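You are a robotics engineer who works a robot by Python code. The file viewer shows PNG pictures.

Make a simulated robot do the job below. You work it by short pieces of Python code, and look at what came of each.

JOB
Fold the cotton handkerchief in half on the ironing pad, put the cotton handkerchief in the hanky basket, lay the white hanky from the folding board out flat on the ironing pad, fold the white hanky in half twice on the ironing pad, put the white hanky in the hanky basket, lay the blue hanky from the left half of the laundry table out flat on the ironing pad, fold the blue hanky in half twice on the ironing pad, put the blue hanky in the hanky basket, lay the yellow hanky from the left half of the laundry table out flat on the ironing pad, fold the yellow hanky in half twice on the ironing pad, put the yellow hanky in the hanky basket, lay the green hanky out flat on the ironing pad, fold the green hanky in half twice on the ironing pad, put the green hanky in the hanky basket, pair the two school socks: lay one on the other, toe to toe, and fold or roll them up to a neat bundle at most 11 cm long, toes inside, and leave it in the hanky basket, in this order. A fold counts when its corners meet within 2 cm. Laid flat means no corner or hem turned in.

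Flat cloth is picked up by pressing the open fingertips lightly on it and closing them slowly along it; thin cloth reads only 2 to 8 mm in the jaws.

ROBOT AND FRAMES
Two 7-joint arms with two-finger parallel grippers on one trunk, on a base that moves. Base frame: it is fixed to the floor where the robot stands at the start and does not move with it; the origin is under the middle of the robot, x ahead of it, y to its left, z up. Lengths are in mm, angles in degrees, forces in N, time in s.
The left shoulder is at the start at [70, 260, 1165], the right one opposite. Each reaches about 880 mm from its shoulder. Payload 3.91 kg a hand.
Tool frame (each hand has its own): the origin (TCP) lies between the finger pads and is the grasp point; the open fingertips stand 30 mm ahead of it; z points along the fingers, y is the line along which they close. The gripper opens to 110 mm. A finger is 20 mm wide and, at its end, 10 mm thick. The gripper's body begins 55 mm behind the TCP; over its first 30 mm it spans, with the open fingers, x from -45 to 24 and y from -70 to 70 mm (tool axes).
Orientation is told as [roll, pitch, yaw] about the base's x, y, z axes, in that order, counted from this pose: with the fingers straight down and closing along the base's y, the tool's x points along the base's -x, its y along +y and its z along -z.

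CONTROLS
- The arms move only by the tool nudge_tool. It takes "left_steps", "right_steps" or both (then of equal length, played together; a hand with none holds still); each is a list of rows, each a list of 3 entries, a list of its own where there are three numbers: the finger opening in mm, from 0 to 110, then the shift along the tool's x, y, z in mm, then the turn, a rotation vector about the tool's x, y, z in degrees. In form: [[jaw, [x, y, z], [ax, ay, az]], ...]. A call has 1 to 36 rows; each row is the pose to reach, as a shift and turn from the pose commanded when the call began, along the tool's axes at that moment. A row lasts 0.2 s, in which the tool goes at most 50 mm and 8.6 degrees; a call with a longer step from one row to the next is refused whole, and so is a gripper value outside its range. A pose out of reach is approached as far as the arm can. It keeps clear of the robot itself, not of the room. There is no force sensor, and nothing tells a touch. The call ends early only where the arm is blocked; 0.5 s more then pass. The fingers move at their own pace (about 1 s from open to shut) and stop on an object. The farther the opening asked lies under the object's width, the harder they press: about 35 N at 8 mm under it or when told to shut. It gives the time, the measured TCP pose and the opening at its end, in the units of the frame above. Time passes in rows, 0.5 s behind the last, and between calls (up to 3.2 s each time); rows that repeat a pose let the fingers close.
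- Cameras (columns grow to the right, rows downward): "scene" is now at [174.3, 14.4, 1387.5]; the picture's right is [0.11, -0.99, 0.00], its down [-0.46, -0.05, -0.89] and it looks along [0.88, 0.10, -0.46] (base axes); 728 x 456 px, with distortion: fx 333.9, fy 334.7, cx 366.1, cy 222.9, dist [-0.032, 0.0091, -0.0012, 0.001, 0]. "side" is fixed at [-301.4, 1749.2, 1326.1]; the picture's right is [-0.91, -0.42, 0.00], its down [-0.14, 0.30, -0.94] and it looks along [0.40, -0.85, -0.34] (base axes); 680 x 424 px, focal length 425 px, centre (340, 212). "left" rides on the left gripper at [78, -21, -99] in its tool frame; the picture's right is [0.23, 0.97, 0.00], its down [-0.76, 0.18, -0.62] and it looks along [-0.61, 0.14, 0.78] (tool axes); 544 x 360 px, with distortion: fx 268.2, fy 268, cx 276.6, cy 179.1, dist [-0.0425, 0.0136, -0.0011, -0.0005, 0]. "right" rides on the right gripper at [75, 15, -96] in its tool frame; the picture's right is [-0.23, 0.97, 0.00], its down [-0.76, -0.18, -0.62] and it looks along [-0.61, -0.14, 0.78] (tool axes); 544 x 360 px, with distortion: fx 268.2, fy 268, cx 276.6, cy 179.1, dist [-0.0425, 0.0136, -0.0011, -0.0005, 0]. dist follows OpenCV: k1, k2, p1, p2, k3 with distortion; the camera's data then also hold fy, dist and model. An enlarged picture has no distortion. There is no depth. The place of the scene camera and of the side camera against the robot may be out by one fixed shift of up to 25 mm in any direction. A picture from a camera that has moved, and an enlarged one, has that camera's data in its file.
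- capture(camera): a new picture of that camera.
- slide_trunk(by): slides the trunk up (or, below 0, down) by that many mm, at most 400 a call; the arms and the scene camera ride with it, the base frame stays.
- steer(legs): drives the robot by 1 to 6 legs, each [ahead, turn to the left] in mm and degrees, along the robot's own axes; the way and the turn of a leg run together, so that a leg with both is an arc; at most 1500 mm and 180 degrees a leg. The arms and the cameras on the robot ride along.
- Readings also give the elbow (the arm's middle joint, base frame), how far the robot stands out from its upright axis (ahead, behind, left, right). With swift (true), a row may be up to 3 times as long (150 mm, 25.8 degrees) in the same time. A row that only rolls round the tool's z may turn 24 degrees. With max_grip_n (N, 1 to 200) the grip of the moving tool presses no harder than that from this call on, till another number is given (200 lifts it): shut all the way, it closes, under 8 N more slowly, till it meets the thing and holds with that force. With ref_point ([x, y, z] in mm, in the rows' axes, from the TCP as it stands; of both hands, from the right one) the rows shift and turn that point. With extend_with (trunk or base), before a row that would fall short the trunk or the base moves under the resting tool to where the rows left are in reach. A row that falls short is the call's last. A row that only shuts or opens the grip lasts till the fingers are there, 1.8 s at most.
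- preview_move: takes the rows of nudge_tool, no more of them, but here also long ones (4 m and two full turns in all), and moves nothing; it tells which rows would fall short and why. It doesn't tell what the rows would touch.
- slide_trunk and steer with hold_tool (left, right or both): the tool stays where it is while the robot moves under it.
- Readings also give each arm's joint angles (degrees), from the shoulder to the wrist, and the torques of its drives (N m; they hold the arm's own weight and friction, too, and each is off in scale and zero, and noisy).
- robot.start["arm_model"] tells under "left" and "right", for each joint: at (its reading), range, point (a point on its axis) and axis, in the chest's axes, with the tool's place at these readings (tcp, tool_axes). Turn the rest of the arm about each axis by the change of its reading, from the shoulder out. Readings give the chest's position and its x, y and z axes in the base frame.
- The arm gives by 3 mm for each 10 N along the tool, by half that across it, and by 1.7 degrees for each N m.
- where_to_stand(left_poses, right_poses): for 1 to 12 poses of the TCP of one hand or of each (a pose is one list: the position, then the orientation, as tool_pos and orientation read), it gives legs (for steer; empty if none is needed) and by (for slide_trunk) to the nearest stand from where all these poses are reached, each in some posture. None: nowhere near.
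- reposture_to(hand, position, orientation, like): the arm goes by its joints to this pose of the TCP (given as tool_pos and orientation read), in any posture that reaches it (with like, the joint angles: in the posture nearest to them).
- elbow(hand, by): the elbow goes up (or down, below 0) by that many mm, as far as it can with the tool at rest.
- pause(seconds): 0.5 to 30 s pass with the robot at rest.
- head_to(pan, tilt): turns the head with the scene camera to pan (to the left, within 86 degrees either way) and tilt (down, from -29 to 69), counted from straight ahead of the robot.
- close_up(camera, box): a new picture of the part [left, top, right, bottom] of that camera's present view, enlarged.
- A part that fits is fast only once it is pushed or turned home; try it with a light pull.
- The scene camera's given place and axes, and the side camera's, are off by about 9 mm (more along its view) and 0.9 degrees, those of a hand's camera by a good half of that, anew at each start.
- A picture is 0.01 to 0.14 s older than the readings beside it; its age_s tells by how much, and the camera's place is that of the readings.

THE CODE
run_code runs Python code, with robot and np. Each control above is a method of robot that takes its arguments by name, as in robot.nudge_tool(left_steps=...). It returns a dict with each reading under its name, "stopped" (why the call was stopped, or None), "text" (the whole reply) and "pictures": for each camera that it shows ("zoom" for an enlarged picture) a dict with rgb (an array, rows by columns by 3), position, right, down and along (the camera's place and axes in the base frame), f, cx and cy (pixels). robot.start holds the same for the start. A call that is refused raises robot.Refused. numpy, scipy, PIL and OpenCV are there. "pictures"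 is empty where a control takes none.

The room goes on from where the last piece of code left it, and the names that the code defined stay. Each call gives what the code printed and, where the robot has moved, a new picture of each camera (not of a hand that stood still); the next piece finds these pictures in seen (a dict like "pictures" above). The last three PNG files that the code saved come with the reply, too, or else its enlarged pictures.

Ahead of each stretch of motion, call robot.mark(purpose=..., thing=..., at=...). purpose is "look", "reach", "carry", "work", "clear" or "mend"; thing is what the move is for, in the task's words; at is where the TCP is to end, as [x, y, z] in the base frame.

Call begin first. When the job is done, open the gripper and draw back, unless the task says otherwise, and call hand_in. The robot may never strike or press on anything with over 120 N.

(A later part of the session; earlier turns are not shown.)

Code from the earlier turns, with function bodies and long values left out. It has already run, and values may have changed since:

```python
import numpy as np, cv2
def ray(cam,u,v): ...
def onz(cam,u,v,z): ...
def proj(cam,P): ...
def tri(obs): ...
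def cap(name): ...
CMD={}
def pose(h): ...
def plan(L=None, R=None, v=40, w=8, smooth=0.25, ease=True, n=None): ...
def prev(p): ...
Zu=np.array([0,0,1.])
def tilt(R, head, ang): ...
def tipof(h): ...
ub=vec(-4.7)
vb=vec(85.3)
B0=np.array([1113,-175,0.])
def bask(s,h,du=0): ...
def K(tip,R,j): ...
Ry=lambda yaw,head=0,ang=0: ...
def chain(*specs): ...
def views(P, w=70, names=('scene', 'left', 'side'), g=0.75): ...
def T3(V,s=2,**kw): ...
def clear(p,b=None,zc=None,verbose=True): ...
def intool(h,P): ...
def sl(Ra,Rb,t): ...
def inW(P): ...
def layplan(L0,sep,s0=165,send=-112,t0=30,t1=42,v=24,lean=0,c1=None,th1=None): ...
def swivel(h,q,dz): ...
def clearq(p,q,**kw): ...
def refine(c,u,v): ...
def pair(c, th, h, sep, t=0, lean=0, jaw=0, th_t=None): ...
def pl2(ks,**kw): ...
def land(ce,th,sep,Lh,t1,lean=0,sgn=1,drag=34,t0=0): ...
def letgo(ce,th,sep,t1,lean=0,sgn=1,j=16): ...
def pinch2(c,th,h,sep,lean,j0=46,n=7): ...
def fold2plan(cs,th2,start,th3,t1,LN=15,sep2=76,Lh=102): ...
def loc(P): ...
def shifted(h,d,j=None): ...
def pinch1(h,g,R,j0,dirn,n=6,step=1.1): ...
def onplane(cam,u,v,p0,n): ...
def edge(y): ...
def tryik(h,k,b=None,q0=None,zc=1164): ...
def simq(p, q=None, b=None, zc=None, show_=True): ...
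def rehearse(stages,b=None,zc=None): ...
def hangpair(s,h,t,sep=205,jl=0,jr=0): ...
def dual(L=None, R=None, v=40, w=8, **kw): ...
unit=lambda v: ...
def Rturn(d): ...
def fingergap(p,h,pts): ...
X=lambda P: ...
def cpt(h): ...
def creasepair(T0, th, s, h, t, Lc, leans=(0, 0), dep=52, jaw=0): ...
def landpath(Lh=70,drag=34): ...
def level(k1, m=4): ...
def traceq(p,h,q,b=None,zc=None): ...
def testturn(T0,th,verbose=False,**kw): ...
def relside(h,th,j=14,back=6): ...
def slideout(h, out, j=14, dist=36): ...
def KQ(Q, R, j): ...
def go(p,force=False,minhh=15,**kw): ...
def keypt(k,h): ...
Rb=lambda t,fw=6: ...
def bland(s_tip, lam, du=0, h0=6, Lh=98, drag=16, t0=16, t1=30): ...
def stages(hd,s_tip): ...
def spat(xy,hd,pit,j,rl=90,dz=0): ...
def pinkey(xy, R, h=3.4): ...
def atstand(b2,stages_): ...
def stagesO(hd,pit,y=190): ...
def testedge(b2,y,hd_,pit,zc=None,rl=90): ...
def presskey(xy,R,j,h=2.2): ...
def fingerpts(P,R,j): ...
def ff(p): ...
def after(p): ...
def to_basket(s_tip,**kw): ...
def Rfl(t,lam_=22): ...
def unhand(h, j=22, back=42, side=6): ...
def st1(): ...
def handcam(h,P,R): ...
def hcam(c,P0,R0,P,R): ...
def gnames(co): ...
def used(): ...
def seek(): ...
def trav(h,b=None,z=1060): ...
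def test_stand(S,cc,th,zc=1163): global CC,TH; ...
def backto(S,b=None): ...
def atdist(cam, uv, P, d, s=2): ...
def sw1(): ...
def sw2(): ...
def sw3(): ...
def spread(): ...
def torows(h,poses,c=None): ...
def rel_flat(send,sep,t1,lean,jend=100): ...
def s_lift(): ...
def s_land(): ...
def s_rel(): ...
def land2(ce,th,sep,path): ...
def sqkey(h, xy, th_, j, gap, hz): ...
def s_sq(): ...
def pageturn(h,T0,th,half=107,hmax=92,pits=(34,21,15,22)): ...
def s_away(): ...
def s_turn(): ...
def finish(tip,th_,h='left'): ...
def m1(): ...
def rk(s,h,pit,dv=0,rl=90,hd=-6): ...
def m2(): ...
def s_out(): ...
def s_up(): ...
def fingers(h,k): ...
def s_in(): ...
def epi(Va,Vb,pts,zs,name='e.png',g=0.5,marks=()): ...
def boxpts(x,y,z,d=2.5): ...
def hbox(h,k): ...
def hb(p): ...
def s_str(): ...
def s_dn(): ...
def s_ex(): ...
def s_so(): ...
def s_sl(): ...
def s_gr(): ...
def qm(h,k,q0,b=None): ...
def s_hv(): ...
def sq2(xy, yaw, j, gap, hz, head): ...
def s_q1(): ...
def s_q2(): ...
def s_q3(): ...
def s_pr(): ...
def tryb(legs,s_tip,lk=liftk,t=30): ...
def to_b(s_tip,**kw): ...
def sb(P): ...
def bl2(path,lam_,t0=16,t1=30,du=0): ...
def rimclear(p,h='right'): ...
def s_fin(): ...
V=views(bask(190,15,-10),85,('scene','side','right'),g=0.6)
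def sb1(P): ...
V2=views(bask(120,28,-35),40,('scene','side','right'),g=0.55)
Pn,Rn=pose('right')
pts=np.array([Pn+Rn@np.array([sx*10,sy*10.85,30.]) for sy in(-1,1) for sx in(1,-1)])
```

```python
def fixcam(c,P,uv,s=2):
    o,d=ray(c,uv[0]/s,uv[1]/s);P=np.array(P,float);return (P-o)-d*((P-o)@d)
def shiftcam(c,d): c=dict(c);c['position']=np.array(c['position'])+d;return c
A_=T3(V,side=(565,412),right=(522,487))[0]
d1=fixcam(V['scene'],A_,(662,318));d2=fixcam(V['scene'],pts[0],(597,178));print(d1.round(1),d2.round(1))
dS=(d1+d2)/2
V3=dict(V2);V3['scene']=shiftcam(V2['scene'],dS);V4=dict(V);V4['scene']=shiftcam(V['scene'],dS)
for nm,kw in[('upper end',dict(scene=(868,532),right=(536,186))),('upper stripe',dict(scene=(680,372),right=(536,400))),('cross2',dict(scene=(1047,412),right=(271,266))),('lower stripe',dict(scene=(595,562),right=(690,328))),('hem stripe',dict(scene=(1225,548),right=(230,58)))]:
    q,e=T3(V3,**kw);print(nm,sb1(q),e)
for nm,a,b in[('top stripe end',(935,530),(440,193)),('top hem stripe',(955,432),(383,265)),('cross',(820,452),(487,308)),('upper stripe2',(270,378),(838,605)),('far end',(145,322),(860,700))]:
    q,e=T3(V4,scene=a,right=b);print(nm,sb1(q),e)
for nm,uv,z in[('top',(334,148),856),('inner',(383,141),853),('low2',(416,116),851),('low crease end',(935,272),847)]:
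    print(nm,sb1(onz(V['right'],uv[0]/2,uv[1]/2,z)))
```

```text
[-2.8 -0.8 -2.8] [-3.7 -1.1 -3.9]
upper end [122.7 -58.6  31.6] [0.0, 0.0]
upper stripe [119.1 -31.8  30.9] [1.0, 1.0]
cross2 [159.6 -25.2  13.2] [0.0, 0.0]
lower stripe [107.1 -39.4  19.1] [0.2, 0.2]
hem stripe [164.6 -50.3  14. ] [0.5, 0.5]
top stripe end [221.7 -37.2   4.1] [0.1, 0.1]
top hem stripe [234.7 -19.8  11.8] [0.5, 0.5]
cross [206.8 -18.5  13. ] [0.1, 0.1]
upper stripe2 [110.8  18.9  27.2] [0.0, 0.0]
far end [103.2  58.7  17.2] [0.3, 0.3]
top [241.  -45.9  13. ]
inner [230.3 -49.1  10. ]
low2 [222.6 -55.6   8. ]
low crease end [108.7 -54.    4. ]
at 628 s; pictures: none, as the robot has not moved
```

```python
def tst(lam_,t):
    Rm=Rfl(t,lam_);Q=bask(128,19,-42);fz=Rm[:,2]
    p=plan(R=[KQ(Q-fz*70+Zu*22,sl(CMD['right'][1],Rm,0.7),22),KQ(Q-fz*28,Rm,22)],v=32)
    p2=chain(lambda:p,lambda:plan(R=[KQ(Q,Rm,22),KQ(Q+vb*10,Rm,3)],v=10))
    print(lam_,t,min(rimclear(p2)));simq(p2);clear(p2)
    c=hcam(cap('right'),*pose('right'),*KQ(Q,Rm,3)[:2]);print('corner px',proj(c,bask(235,10,-50)).round(0),c['position'].round(0))
for l_,t_ in((0,36),(8,36),(15,34)): tst(l_,t_)
```

```text
0 36 9
   right margin [39, 60, 0, 49, 1, 106, 38] err 0.2
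right {'wall': 184, 'back': 100, 'shelf': 89, 'top': 47, 'err': 0} end q [ 102.   37. -146.   58.  -79.    8.  134.] elbow [ 872. -178. 1206.]
corner px [[176. 101.]] [ 999. -215.  956.]
8 36 5
   right margin [38, 63, 0, 48, 1, 112, 40] err 0.1
right {'wall': 182, 'back': 104, 'shelf': 91, 'top': 47, 'err': 0} end q [ 105.   40. -146.   67.  -77.    2.  132.] elbow [ 865. -198. 1219.]
corner px [[169.  82.]] [ 987. -224.  956.]
15 34 3
   right margin [38, 67, 0, 47, 1, 113, 41] err 0.1
right {'wall': 178, 'back': 103, 'shelf': 92, 'top': 50, 'err': 0} end q [ 108.   44. -146.   73.  -74.   -2.  129.] elbow [ 856. -222. 1230.]
corner px [[159.  66.]] [ 979. -237.  959.]
at 628 s; pictures: none, as the robot has not moved
```

```python
Rm=Rfl(32,0);Qm=bask(126.5,19,-42);fz=Rm[:,2]
p=plan(R=[KQ(Qm-fz*72+Zu*20,sl(CMD['right'][1],Rm,0.7),22),KQ(Qm-fz*24,Rm,22)],v=32)
print(rimclear(p),rimclear({'right':[KQ(Qm,Rm,22),KQ(Qm+vb*10,Rm,3)]}))
robot.mark(purpose='mend',thing='blue hanky: bring its corners together again',at=[float(x) for x in KQ(Qm,Rm,22)[0].round(0)])
go(p)
V=views(bask(125,28,-40),42,('scene','side','right'),g=0.55)
```

```text
[75, 62, 58, 45, 41, 35] [31, 14]
right {'wall': 182, 'back': 100, 'shelf': 89, 'top': 79, 'err': 0} end q [ 107.   40. -147.   60.  -79.   10.  132.] elbow [ 863. -197. 1231.]
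6 rows; every row is in reach
left [ 683.   500.4 1087.4] [5.9, -29.5, -34.7] gap 37.9 err [-1.3 -1.2  0.9] 0.1 q [115, 53, -86, 134, -73, 8, 122] tq [16.48, -3.75, 7.24, -2.43] elb [416.0, 734.0, 1275.0]
right [1060.8 -279.5  913.4] [-31.8, -0.3, -4.6] gap 21.7 err [-1.6 -1.1 -0.2] 0.4 q [108, 41, -145, 61, -80, 9, 132] tq [21.32, -5.73, 3.32, -4.21] elb [862.0, -203.0, 1230.0]
t 629.9 chest [341.2, 119.2, 1164.9]
at 630 s; pictures: scene, right, side, v_scene.png, v_side.png, v_right.png
```

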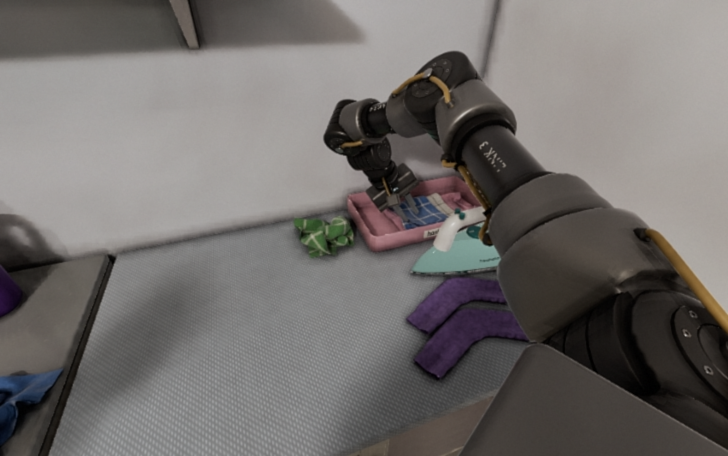

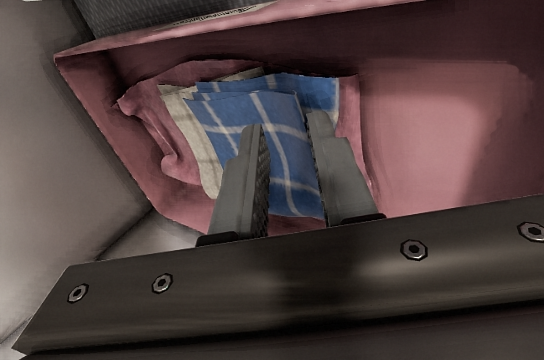

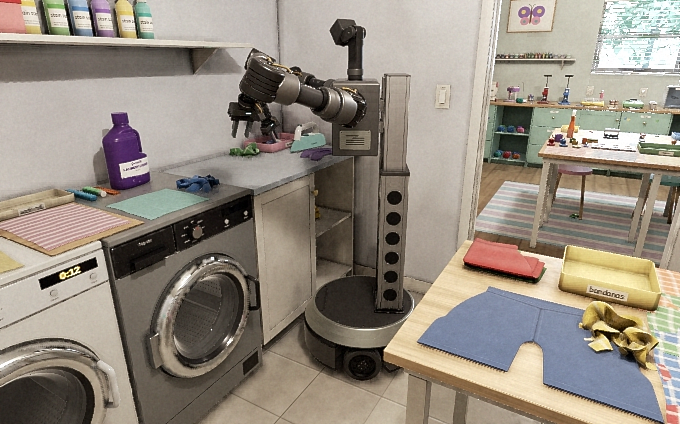

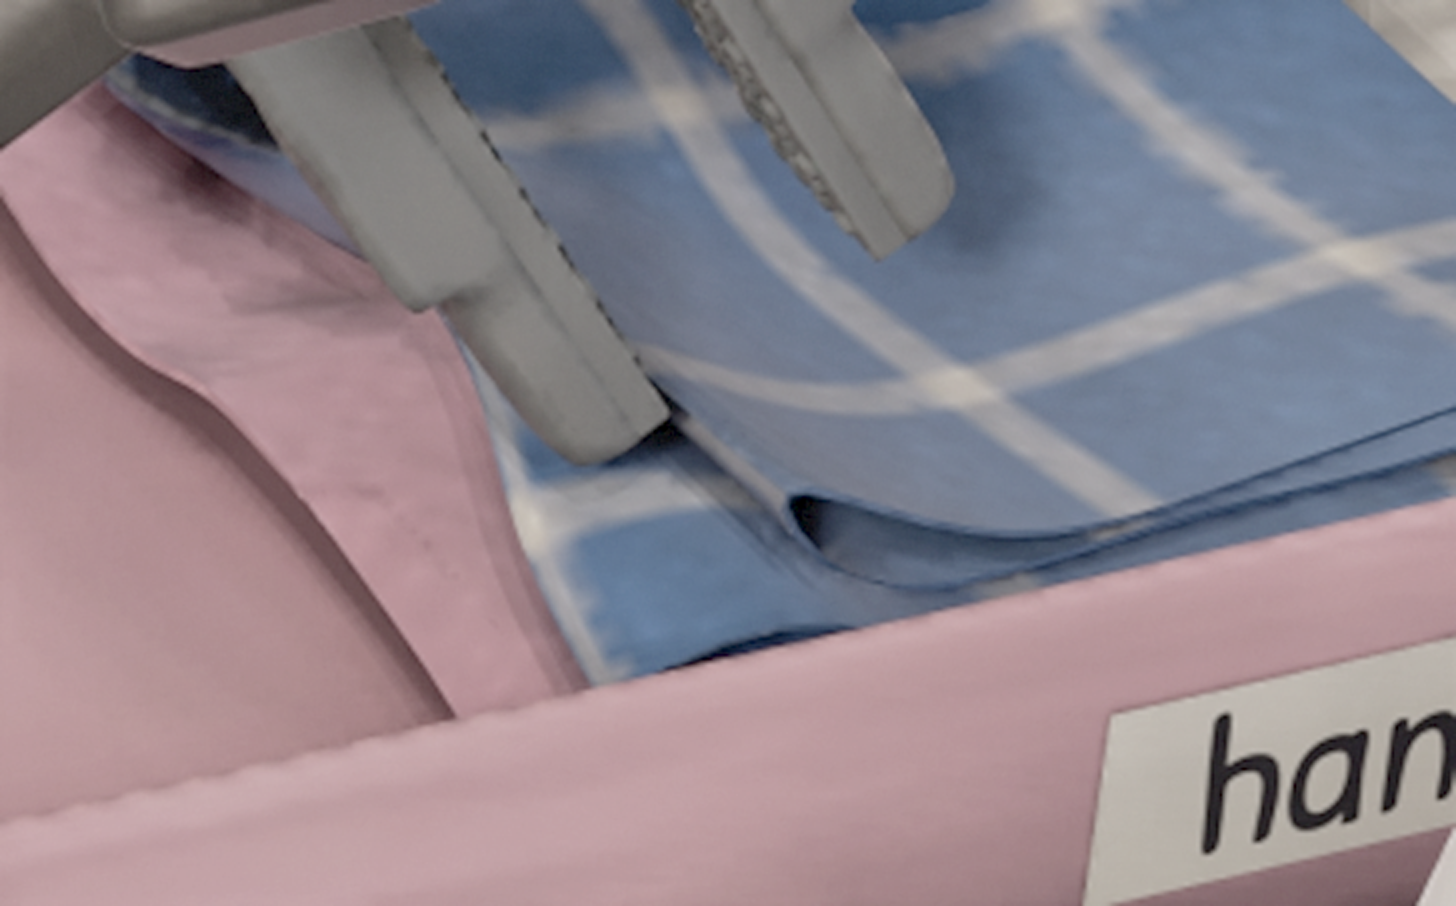

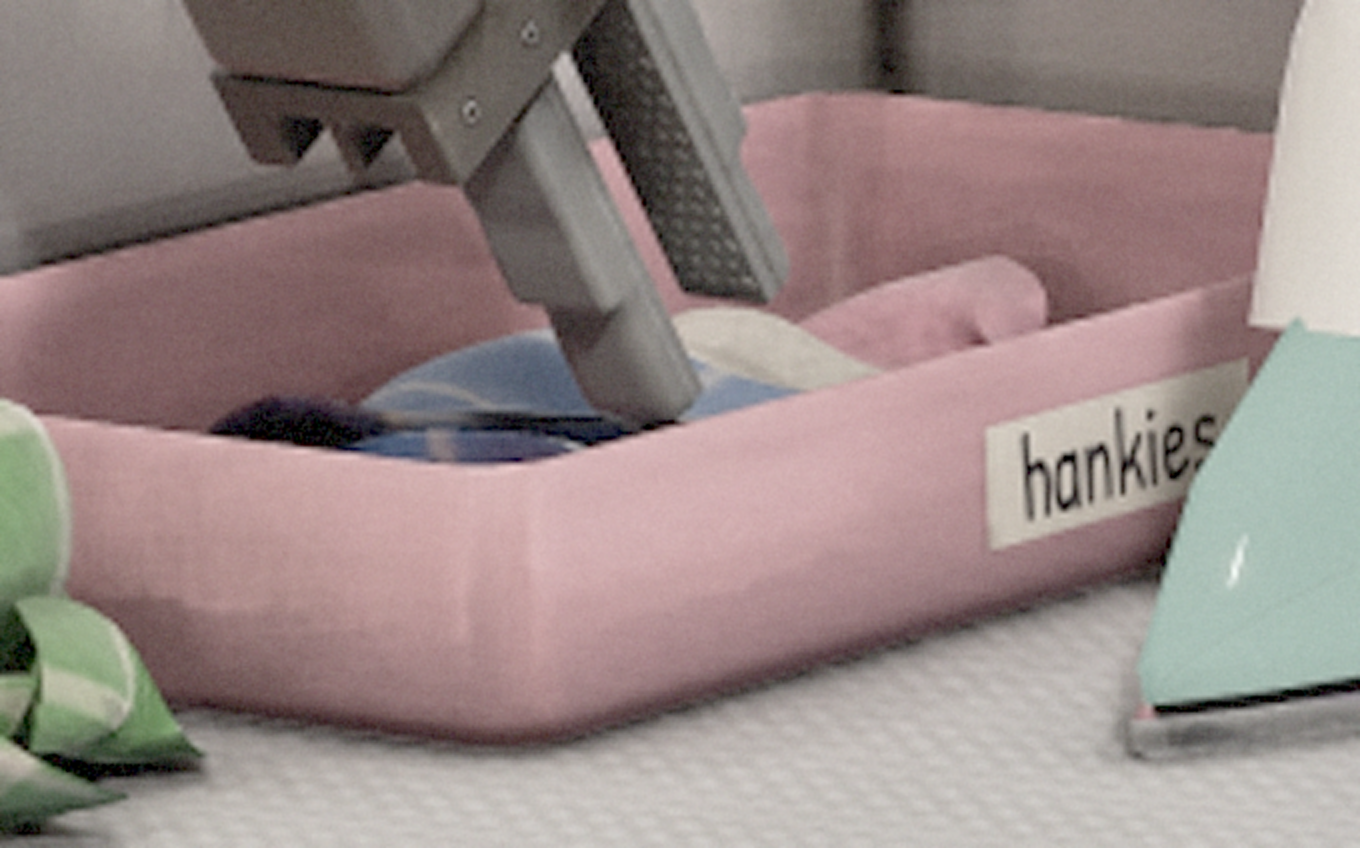

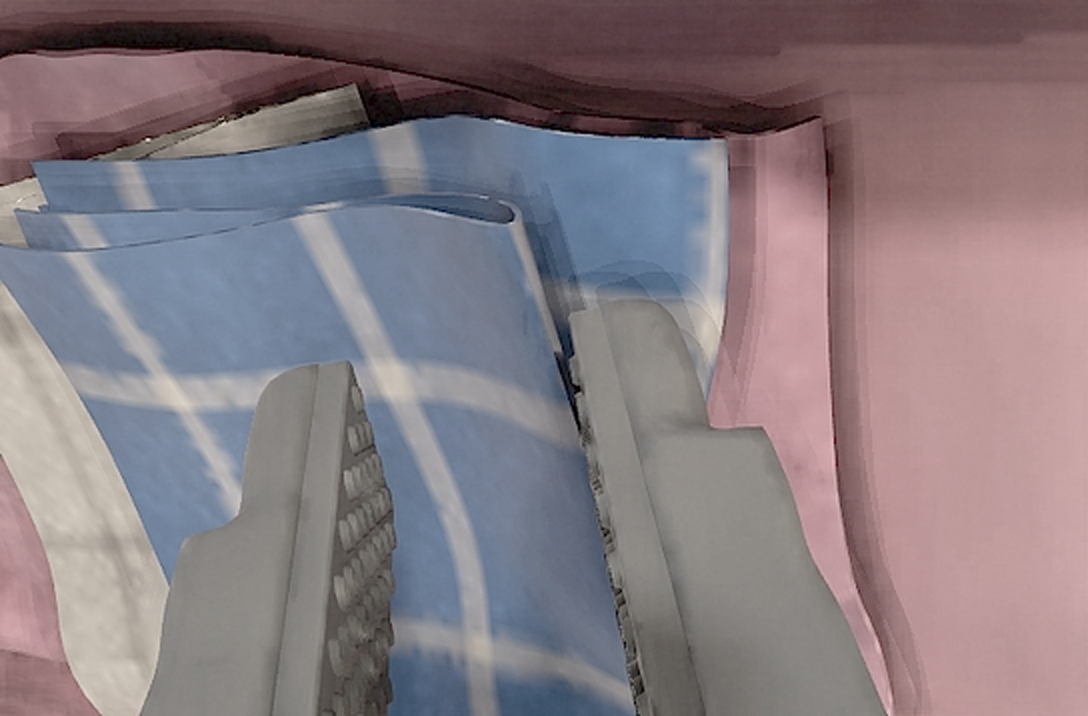

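```python
for nm,a,b in[('upper end',(536,186),(518,215)),('upper stripe',(536,400),(577,425)),('cross2',(271,266),(393,382)),('lower end',(744,134),(727,140)),('lower stripe',(690,328),(715,330)),('hem stripe',(230,58),(312,218))]:
    q,e=tri([(V2['right'],a[0]/2,a[1]/2),(V['right'],b[0]/2,b[1]/2)]);print(nm,sb1(q),e,intool('right',q))
print(Rm[:,1].round(2))
```

```text
upper end [121.9 -60.3  33.2] [0.6, 0.6] [17.1  8.2 38.6]
upper stripe [118.7 -35.7  33.9] [0.5, 0.5] [-7.6 10.5 36.5]
cross2 [158.6 -27.   15.2] [0.2, 0.2] [-16.1 -13.6  73.5]
lower end [106.1 -60.7  14.8] [0.2, 0.2] [17.5 31.2 46. ]
lower stripe [105.8 -43.   23.7] [0.5, 0.5] [-0.2 26.9 38.3]
hem stripe [164.2 -51.8  15.7] [0.1, 0.1] [  8.7 -18.6  75.8]
[ 0.07  0.85 -0.53]
at 630 s; pictures: none, as the robot has not moved
```

```python
P_,R_=CMD['right'];n_=R_[:,1];fz=R_[:,2]
P1=P_+n_*3.5+fz*4;P2=P_+n_*3.5+fz*18
P3=P2+n_*6.5     # the lower finger nearly keeps its place while the jaws shut
p={'right':[(P1,R_,22),(P1+fz*8,R_,22),(P2,R_,22),(P2+n_*3,R_,12),(P3,R_,0),(P3,R_,0)]}
print(rimclear(p));go(p)
V=views(bask(165,20,-40),70,('scene','right'),g=0.55)
```

```text
[31, 29, 28, 25, 22, 22]
right {'wall': 243, 'back': 100, 'shelf': 167, 'top': 59, 'err': 0} end q [ 104.   40. -145.   59.  -78.    9.  132.] elbow [ 866. -197. 1215.]
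6 rows; every row is in reach
left [ 682.9  500.5 1087.4] [5.9, -29.5, -34.7] gap 37.9 err [-1.4 -1.1  0.9] 0.1 q [115, 53, -86, 134, -73, 8, 122] tq [16.55, -3.83, 7.56, -2.05] elb [416.0, 734.0, 1275.0]
right [1060.9 -280.7  893.2] [-31.8, -0.2, -4.6] gap 1.9 err [-1.4 -1.2  0.1] 0.3 q [105, 41, -144, 60, -78, 8, 132] tq [21.84, -4.06, 3.12, -4.0] elb [864.0, -202.0, 1216.0]
t 631.5 chest [341.1, 119.3, 1164.9]
at 632 s; pictures: scene, right, side, v_scene.png, v_right.png
```

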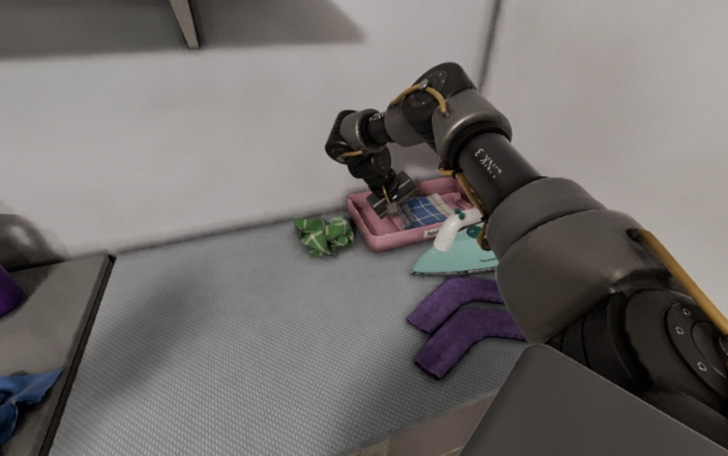

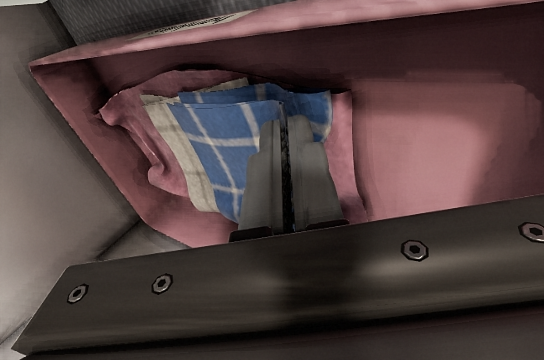

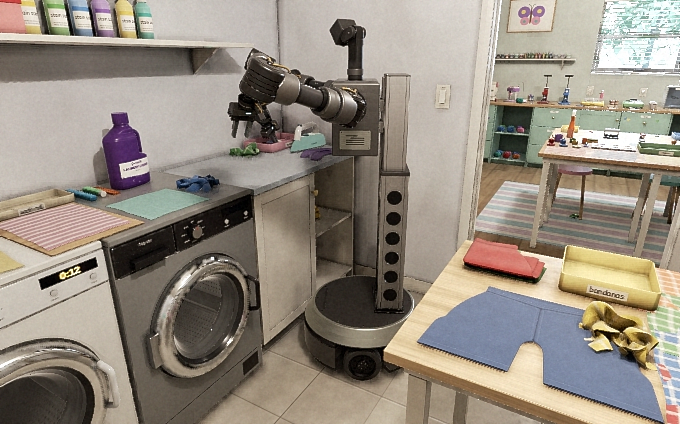

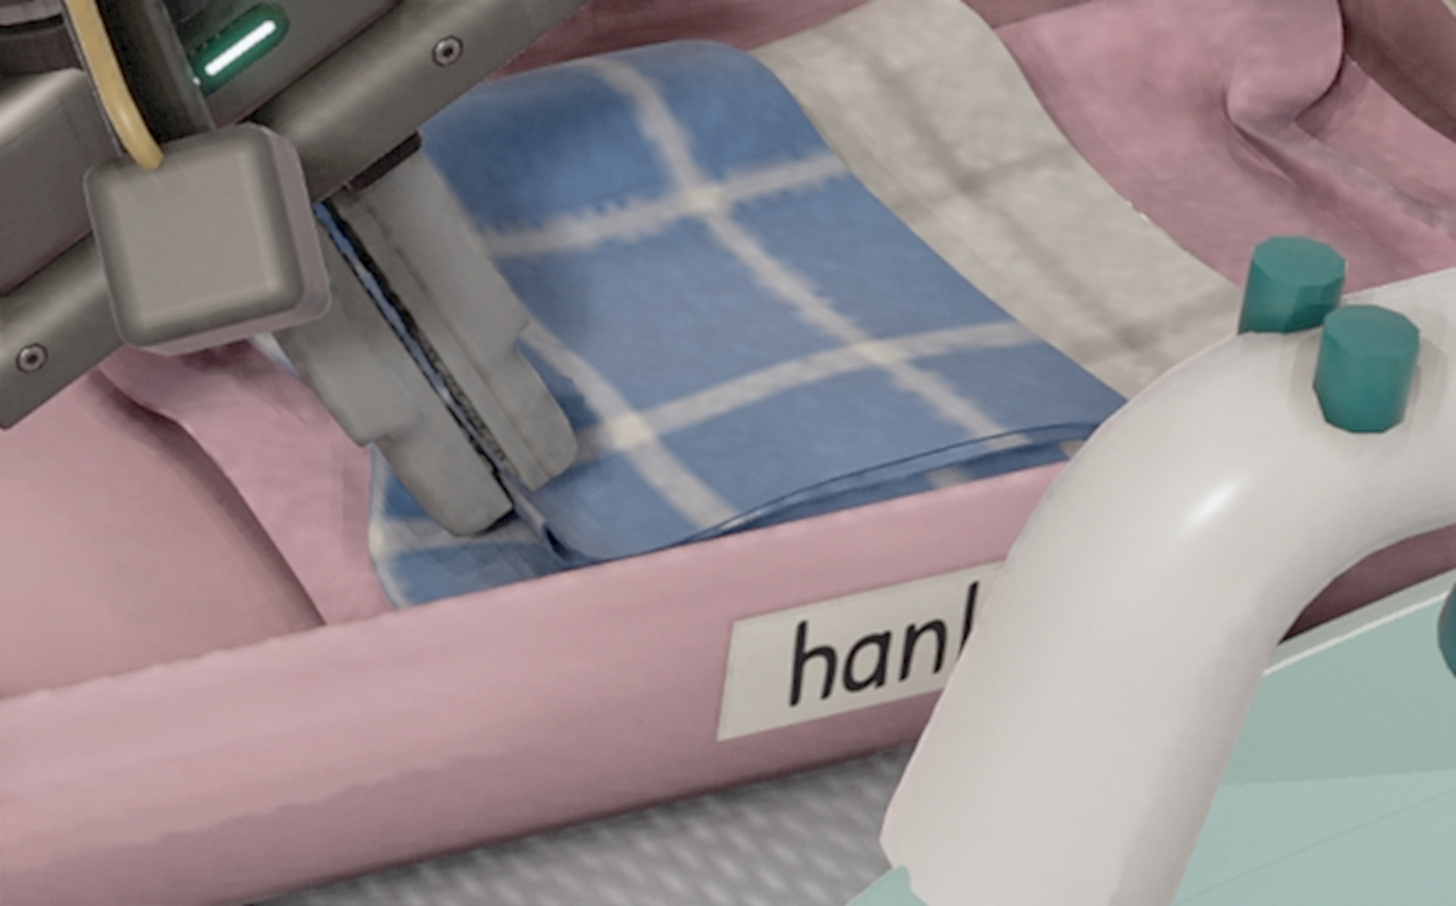

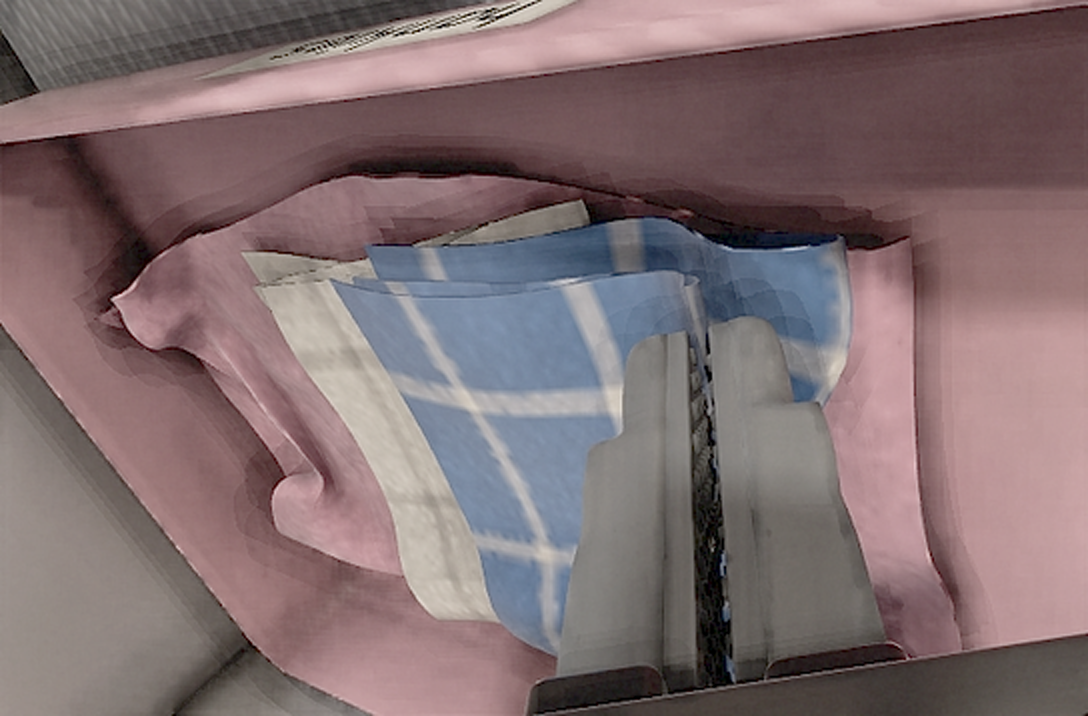

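```python
Vold=V
p=plan(R=[shifted('right',vb*9-ub*4+Zu*2)],v=5);print(rimclear(p));go(p)
V=views(bask(228,12,-50),28,('right',),g=0.5)
V2=views(bask(165,20,-40),70,('scene',),g=0.55)
```

```text
[21, 18, 16, 16]
right {'wall': 251, 'back': 101, 'shelf': 170, 'top': 59, 'err': 0} end q [ 105.   40. -144.   61.  -79.    9.  133.] elbow [ 866. -196. 1218.]
4 rows; every row is in reach
left [ 683.   500.4 1087.4] [5.9, -29.5, -34.7] gap 37.9 err [-1.3 -1.2  0.9] 0.1 q [115, 53, -86, 134, -73, 8, 122] tq [16.06, -4.3, 7.16, -2.32] elb [416.0, 734.0, 1275.0]
right [1057.5 -271.1  894.8] [-31.8, -0.2, -4.5] gap 1.9 err [-1.5 -0.9 -0.3] 0.3 q [105, 41, -144, 62, -79, 8, 134] tq [22.14, -4.7, 3.01, -4.25] elb [864.0, -200.0, 1219.0]
t 632.8 chest [341.2, 119.2, 1164.9]
at 633 s; pictures: scene, right, side, v_right.png, v_scene.png
```

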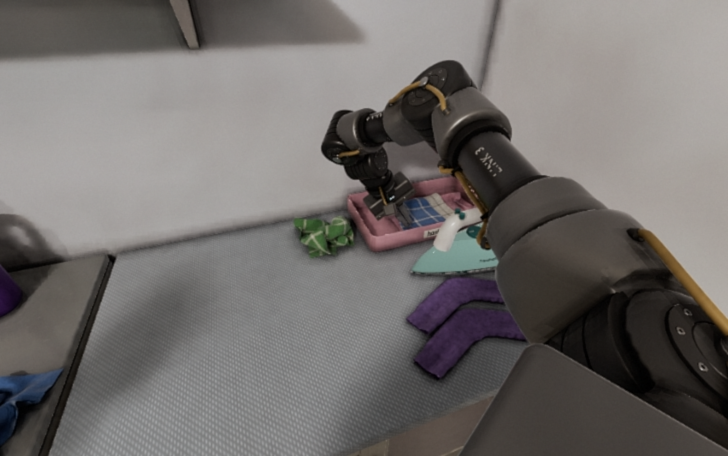

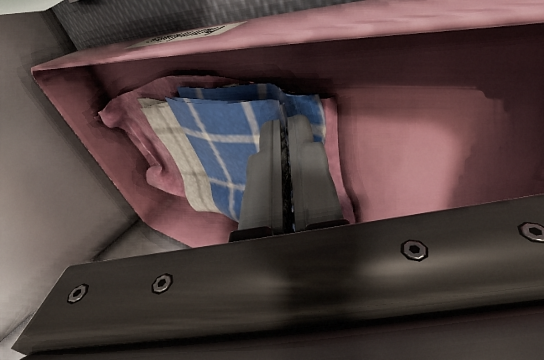

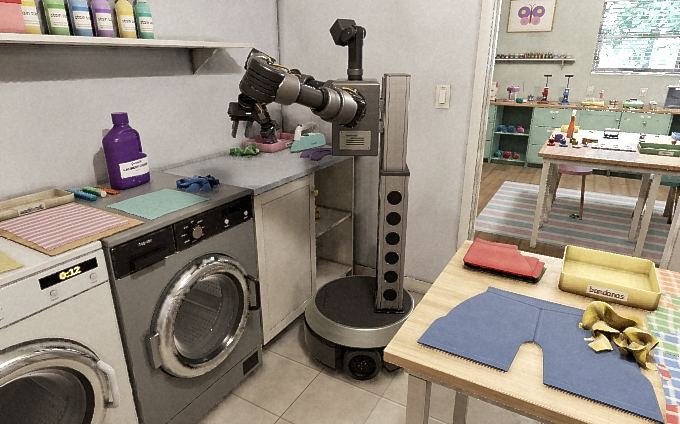

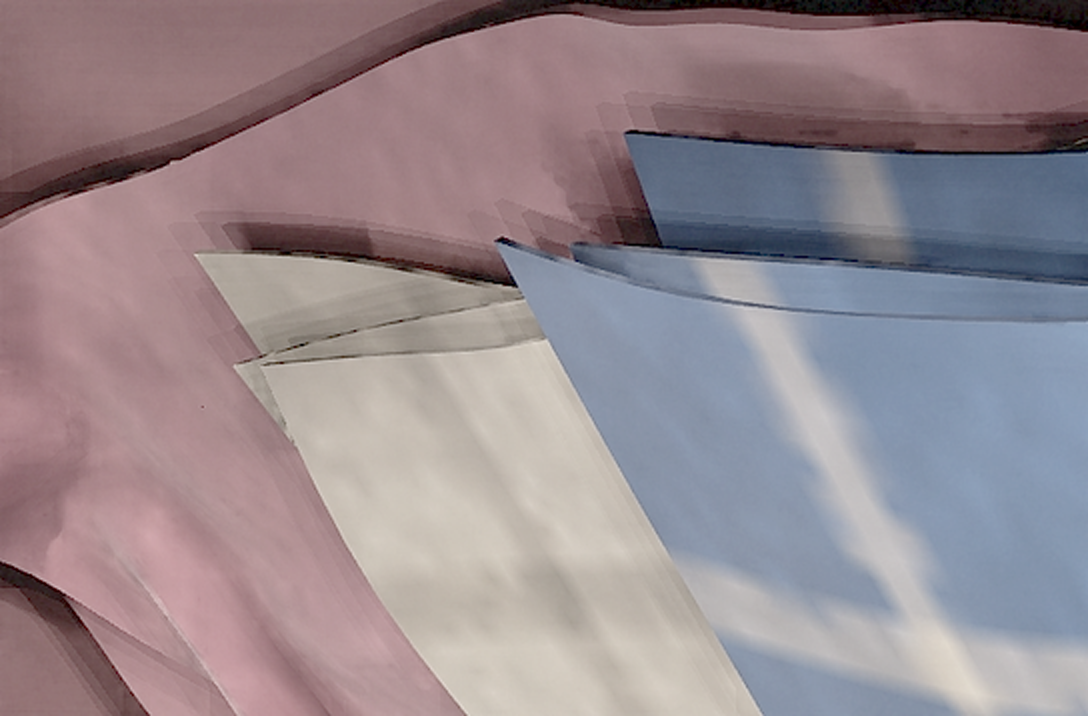

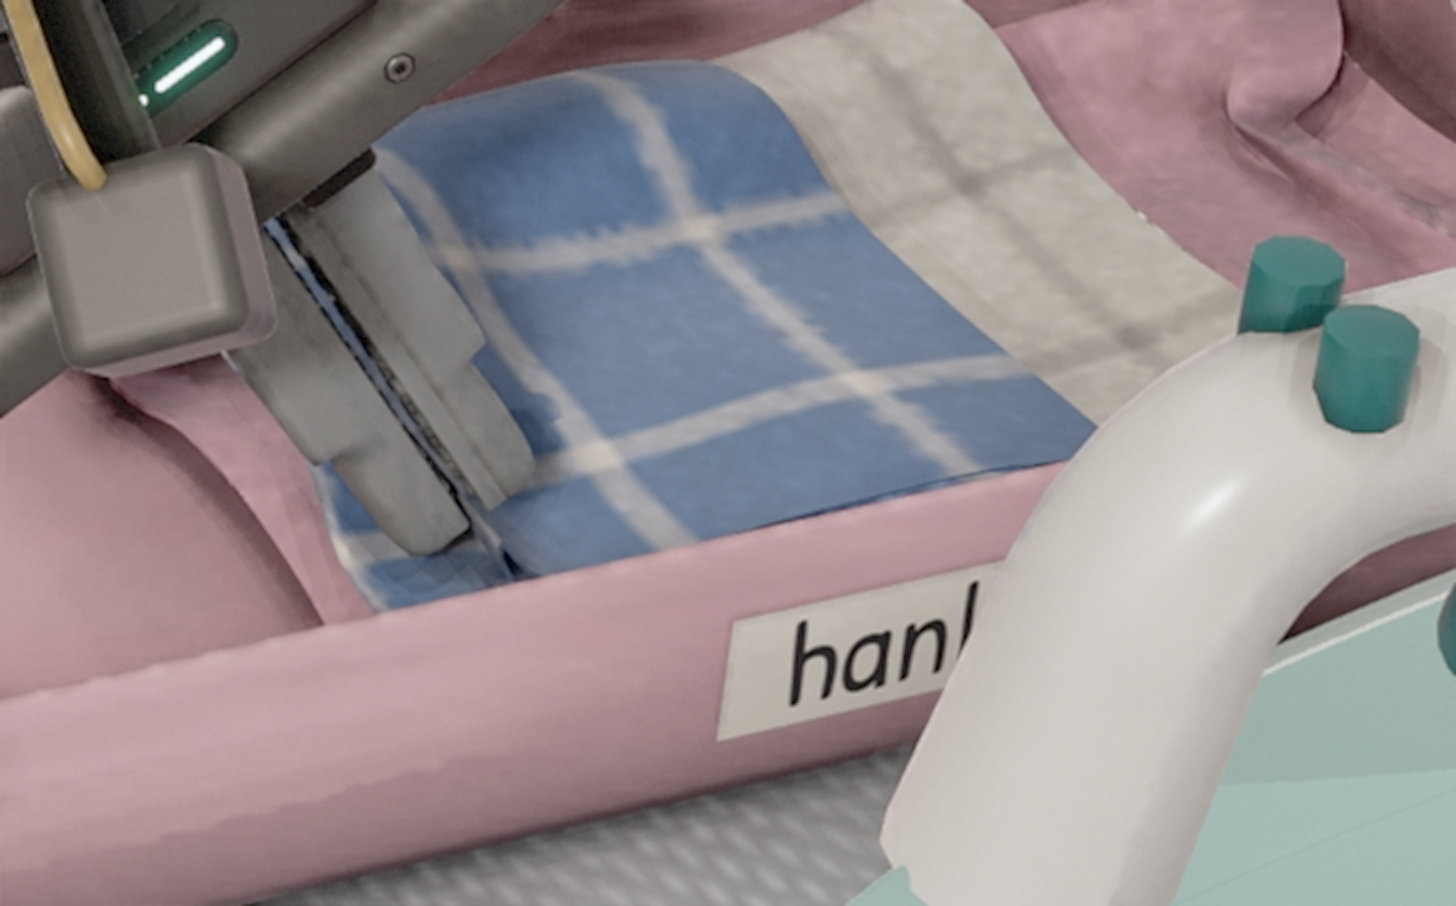

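```python
print('before')
for nm,uv,z in[('top',(331,280),857),('inner',(357,279),854),('low2',(367,245),853),('low end',(845,238),856),('w1',(242,251),849)]: print(nm,sb1(onz(Vold['right'],uv[0]/2,uv[1]/2,z)))
print('after')
for nm,uv,z in[('top',(499,240),857),('inner',(572,244),854),('low2',(625,131),853),('w1',(194,252),849)]: print(nm,sb1(onz(V['right'],uv[0]/2,uv[1]/2,z)))
V3=views(bask(130,20,-45),40,('right',),g=0.5)
```

```text
before
top [232.2 -52.4  14. ]
inner [226.9 -51.4  11. ]
low2 [218.9 -59.2  10. ]
low end [104.2 -62.7  13. ]
w1 [278.2 -55.2   6. ]
after
top [224.  -60.7  14. ]
inner [220.7 -59.1  11. ]
low2 [210.7 -66.6  10. ]
w1 [279.3 -54.9   6. ]
at 633 s; pictures: v_right.png
```

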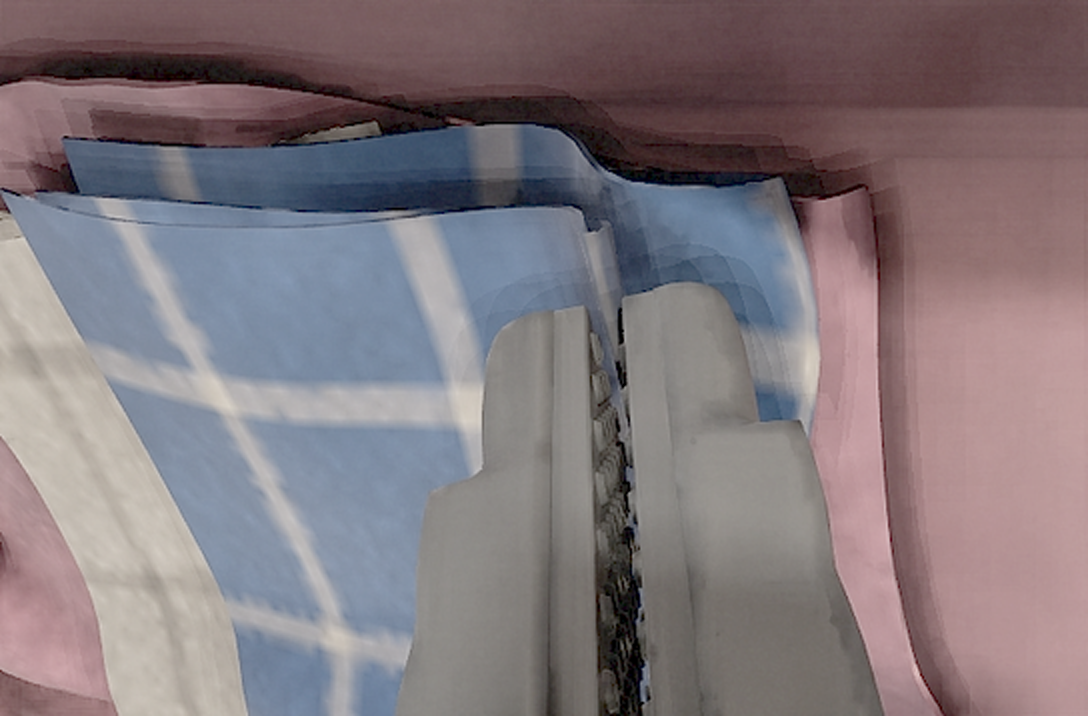

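```python
t0_=tipof('right');print(sb1(t0_))
R_=CMD['right'][1];Rv=Rfl(4,0)
def s_a(): return plan(R=[shifted('right',Zu*9),shifted('right',Zu*10+vb*3-ub*1)],v=6)
def s_b():
    P,R=CMD['right'];n=R[:,1]
    return {'right':[(P+n*4,R,14),(P+n*4,R,14)]}
def s_c(): return plan(R=[K(bask(104,32,-49),Rfl(16,0),24),K(bask(97,20,-50),Rv,24),K(bask(94,14,-50),Rv,24),K(bask(94,8,-50),Rv,24)],v=9,w=7)
def s_d(): return plan(R=[K(bask(94,30,-50),Rv,24),K((1030,-240,950),tilt(Ry(8),-70,16),24),K((1005,-250,985),tilt(Ry(16),-60,25),24)],v=30)
p=chain(s_a,s_b,s_c,s_d);print(rimclear(p));simq(p)
for f_ in fingers('right',K(bask(94,8,-50),Rv,24)): print([sb1(x).tolist() for x in f_])
clear(p);r=prev(p)
```

```text
[115.2 -46.   26.6]
[18, 21, 23, 23, 20, 20, 26, 34, 33, 32, 32, 32, 32, 32, 27, 25, 40, 61, 77, 84]
   right margin [35, 63, 3, 43, 0, 96, 38] err 0.2
[[82.2, -60.5, 7.0], [72.2, -60.3, 6.0], [81.6, -40.5, 7.0], [72.5, -40.2, 6.0]]
[[106.2, -59.5, 9.0], [116.3, -59.7, 10.0], [105.7, -40.5, 9.0], [115.6, -39.7, 10.0]]
right {'wall': 164, 'back': 104, 'shelf': 91, 'top': 63, 'err': 0} end q [ 135.   55. -143.  101.  -84.   -1.  132.] elbow [ 785. -304. 1312.]
20 rows; every row is in reach
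at 633 s; pictures: scene, side
```

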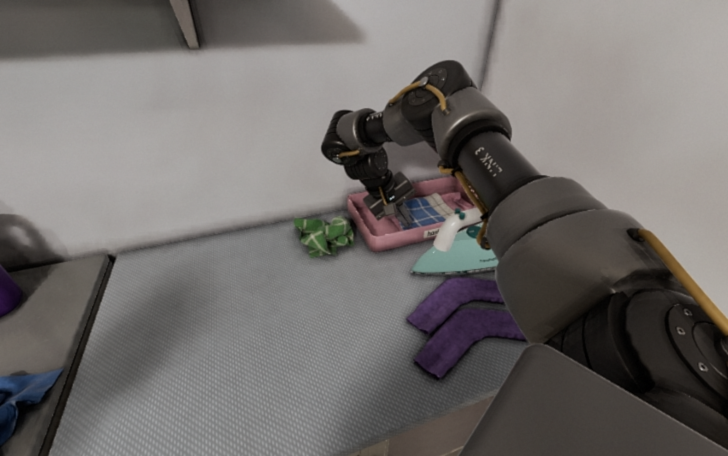

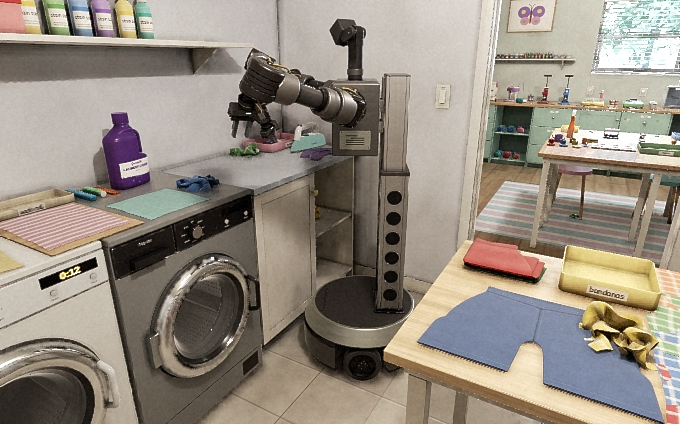

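```python
go(s_a())
V=views(bask(218,12,-58),28,('right',),g=0.5)
V3=views(bask(140,20,-45),50,('scene',),g=0.55)
```

```text
right {'wall': 258, 'back': 104, 'shelf': 167, 'top': 63, 'err': 0} end q [ 106.   40. -144.   62.  -81.    8.  133.] elbow [ 865. -196. 1225.]
4 rows; every row is in reach
left [ 683.   500.3 1087.4] [5.9, -29.5, -34.7] gap 37.9 err [-1.3 -1.3  0.9] 0.1 q [115, 53, -86, 134, -73, 8, 122] tq [16.39, -3.32, 7.65, -2.58] elb [416.0, 734.0, 1275.0]
right [1057.2 -268.7  905.1] [-31.8, -0.2, -4.6] gap 1.9 err [-1.1 -1.6  0. ] 0.3 q [107, 40, -146, 63, -79, 9, 135] tq [21.67, -5.25, 3.16, -4.39] elb [863.0, -198.0, 1230.0]
t 633.9 chest [341.3, 119.2, 1165.1]
at 634 s; pictures: scene, right, side, v_right.png, v_scene.png
```

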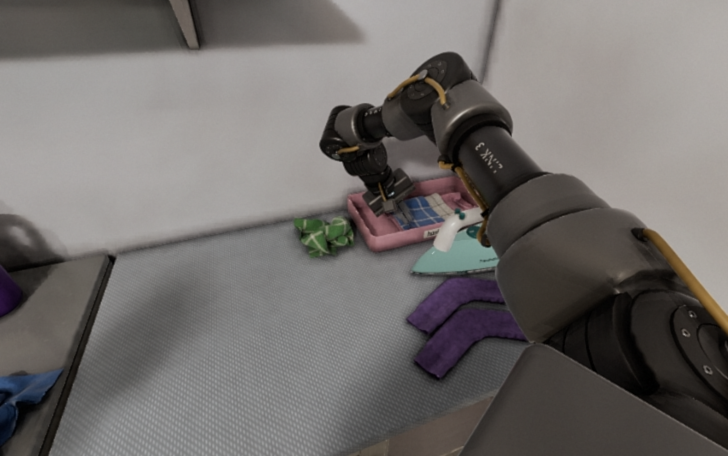

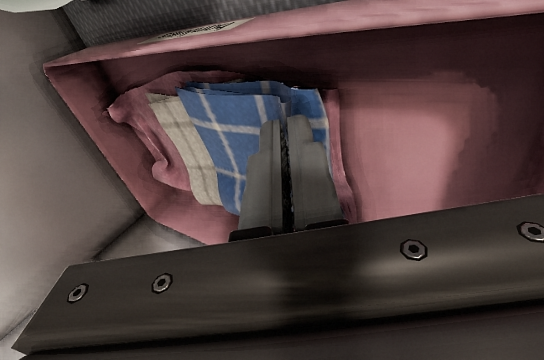

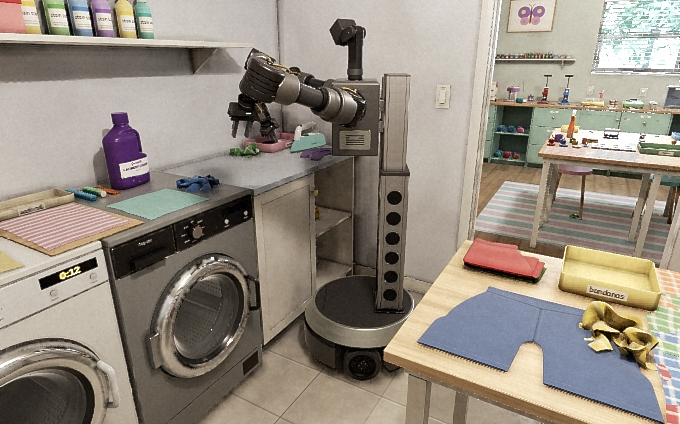

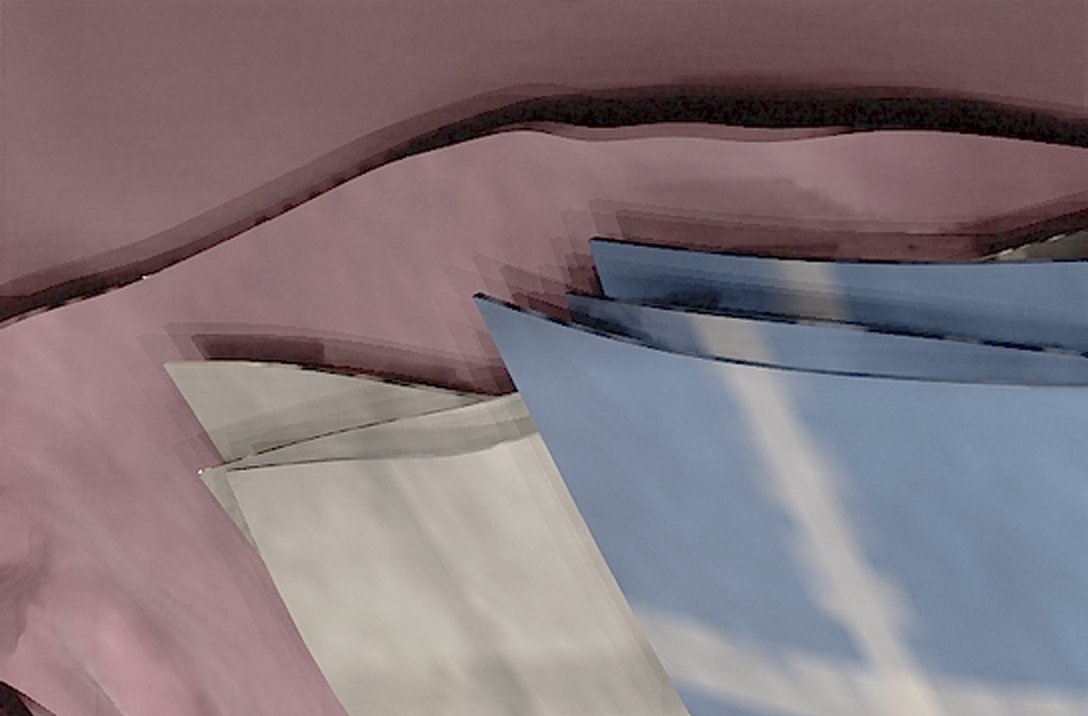

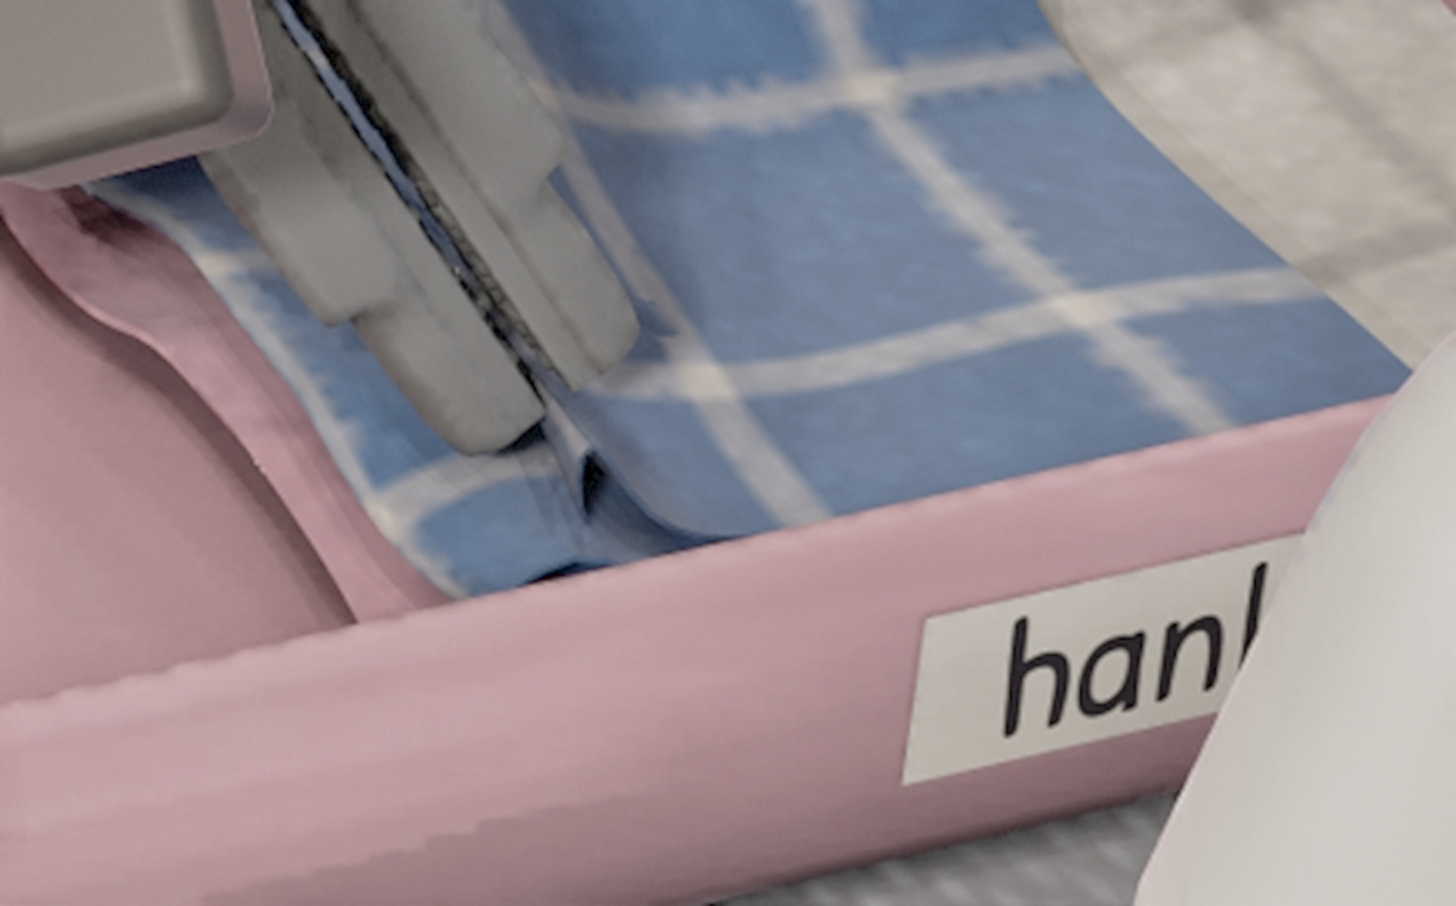

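```python
Rv=Rfl(-1,0)
def s_c(): return plan(R=[K(bask(101,36,-50),Rfl(16,0),24),K(bask(95,24,-51),Rv,24),K(bask(92,15,-52),Rv,24),K(bask(92,8,-52),Rv,24)],v=10,w=7.5)
def s_d(): return plan(R=[K(bask(92,30,-52),Rv,24),K((1030,-240,950),tilt(Ry(8),-70,16),24),K((1005,-250,985),tilt(Ry(16),-60,25),24)],v=30)
p=chain(s_b,s_c,s_d);print(rimclear(p))
go(p)
V=views(bask(175,15,-10),85,('scene','side','right'),g=0.6)
```

```text
[20, 20, 27, 33, 32, 32, 31, 30, 30, 30, 30, 26, 25, 41, 61, 77, 84]
right {'wall': 164, 'back': 105, 'shelf': 91, 'top': 68, 'err': 0} end q [ 135.   55. -143.  101.  -84.   -1.  132.] elbow [ 785. -304. 1312.]
17 rows; every row is in reach
left [ 683.   500.5 1087.2] [5.9, -29.5, -34.7] gap 37.9 err [-1.3 -1.1  0.7] 0.1 q [115, 53, -86, 134, -73, 8, 122] tq [16.18, -3.08, 7.73, -1.94] elb [416.0, 734.0, 1275.0]
right [ 997.5 -240.5 1012.3] [-24.1, -6.2, 17.0] gap 24.2 err [-1.2 -1.5  0.1] 0.5 q [136, 55, -144, 101, -83, -1, 132] tq [15.3, -12.45, 6.17, -3.38] elb [783.0, -307.0, 1313.0]
t 638.2 chest [341.2, 119.4, 1165.8]
at 638 s; pictures: scene, right, side, v_scene.png, v_side.png, v_right.png
```

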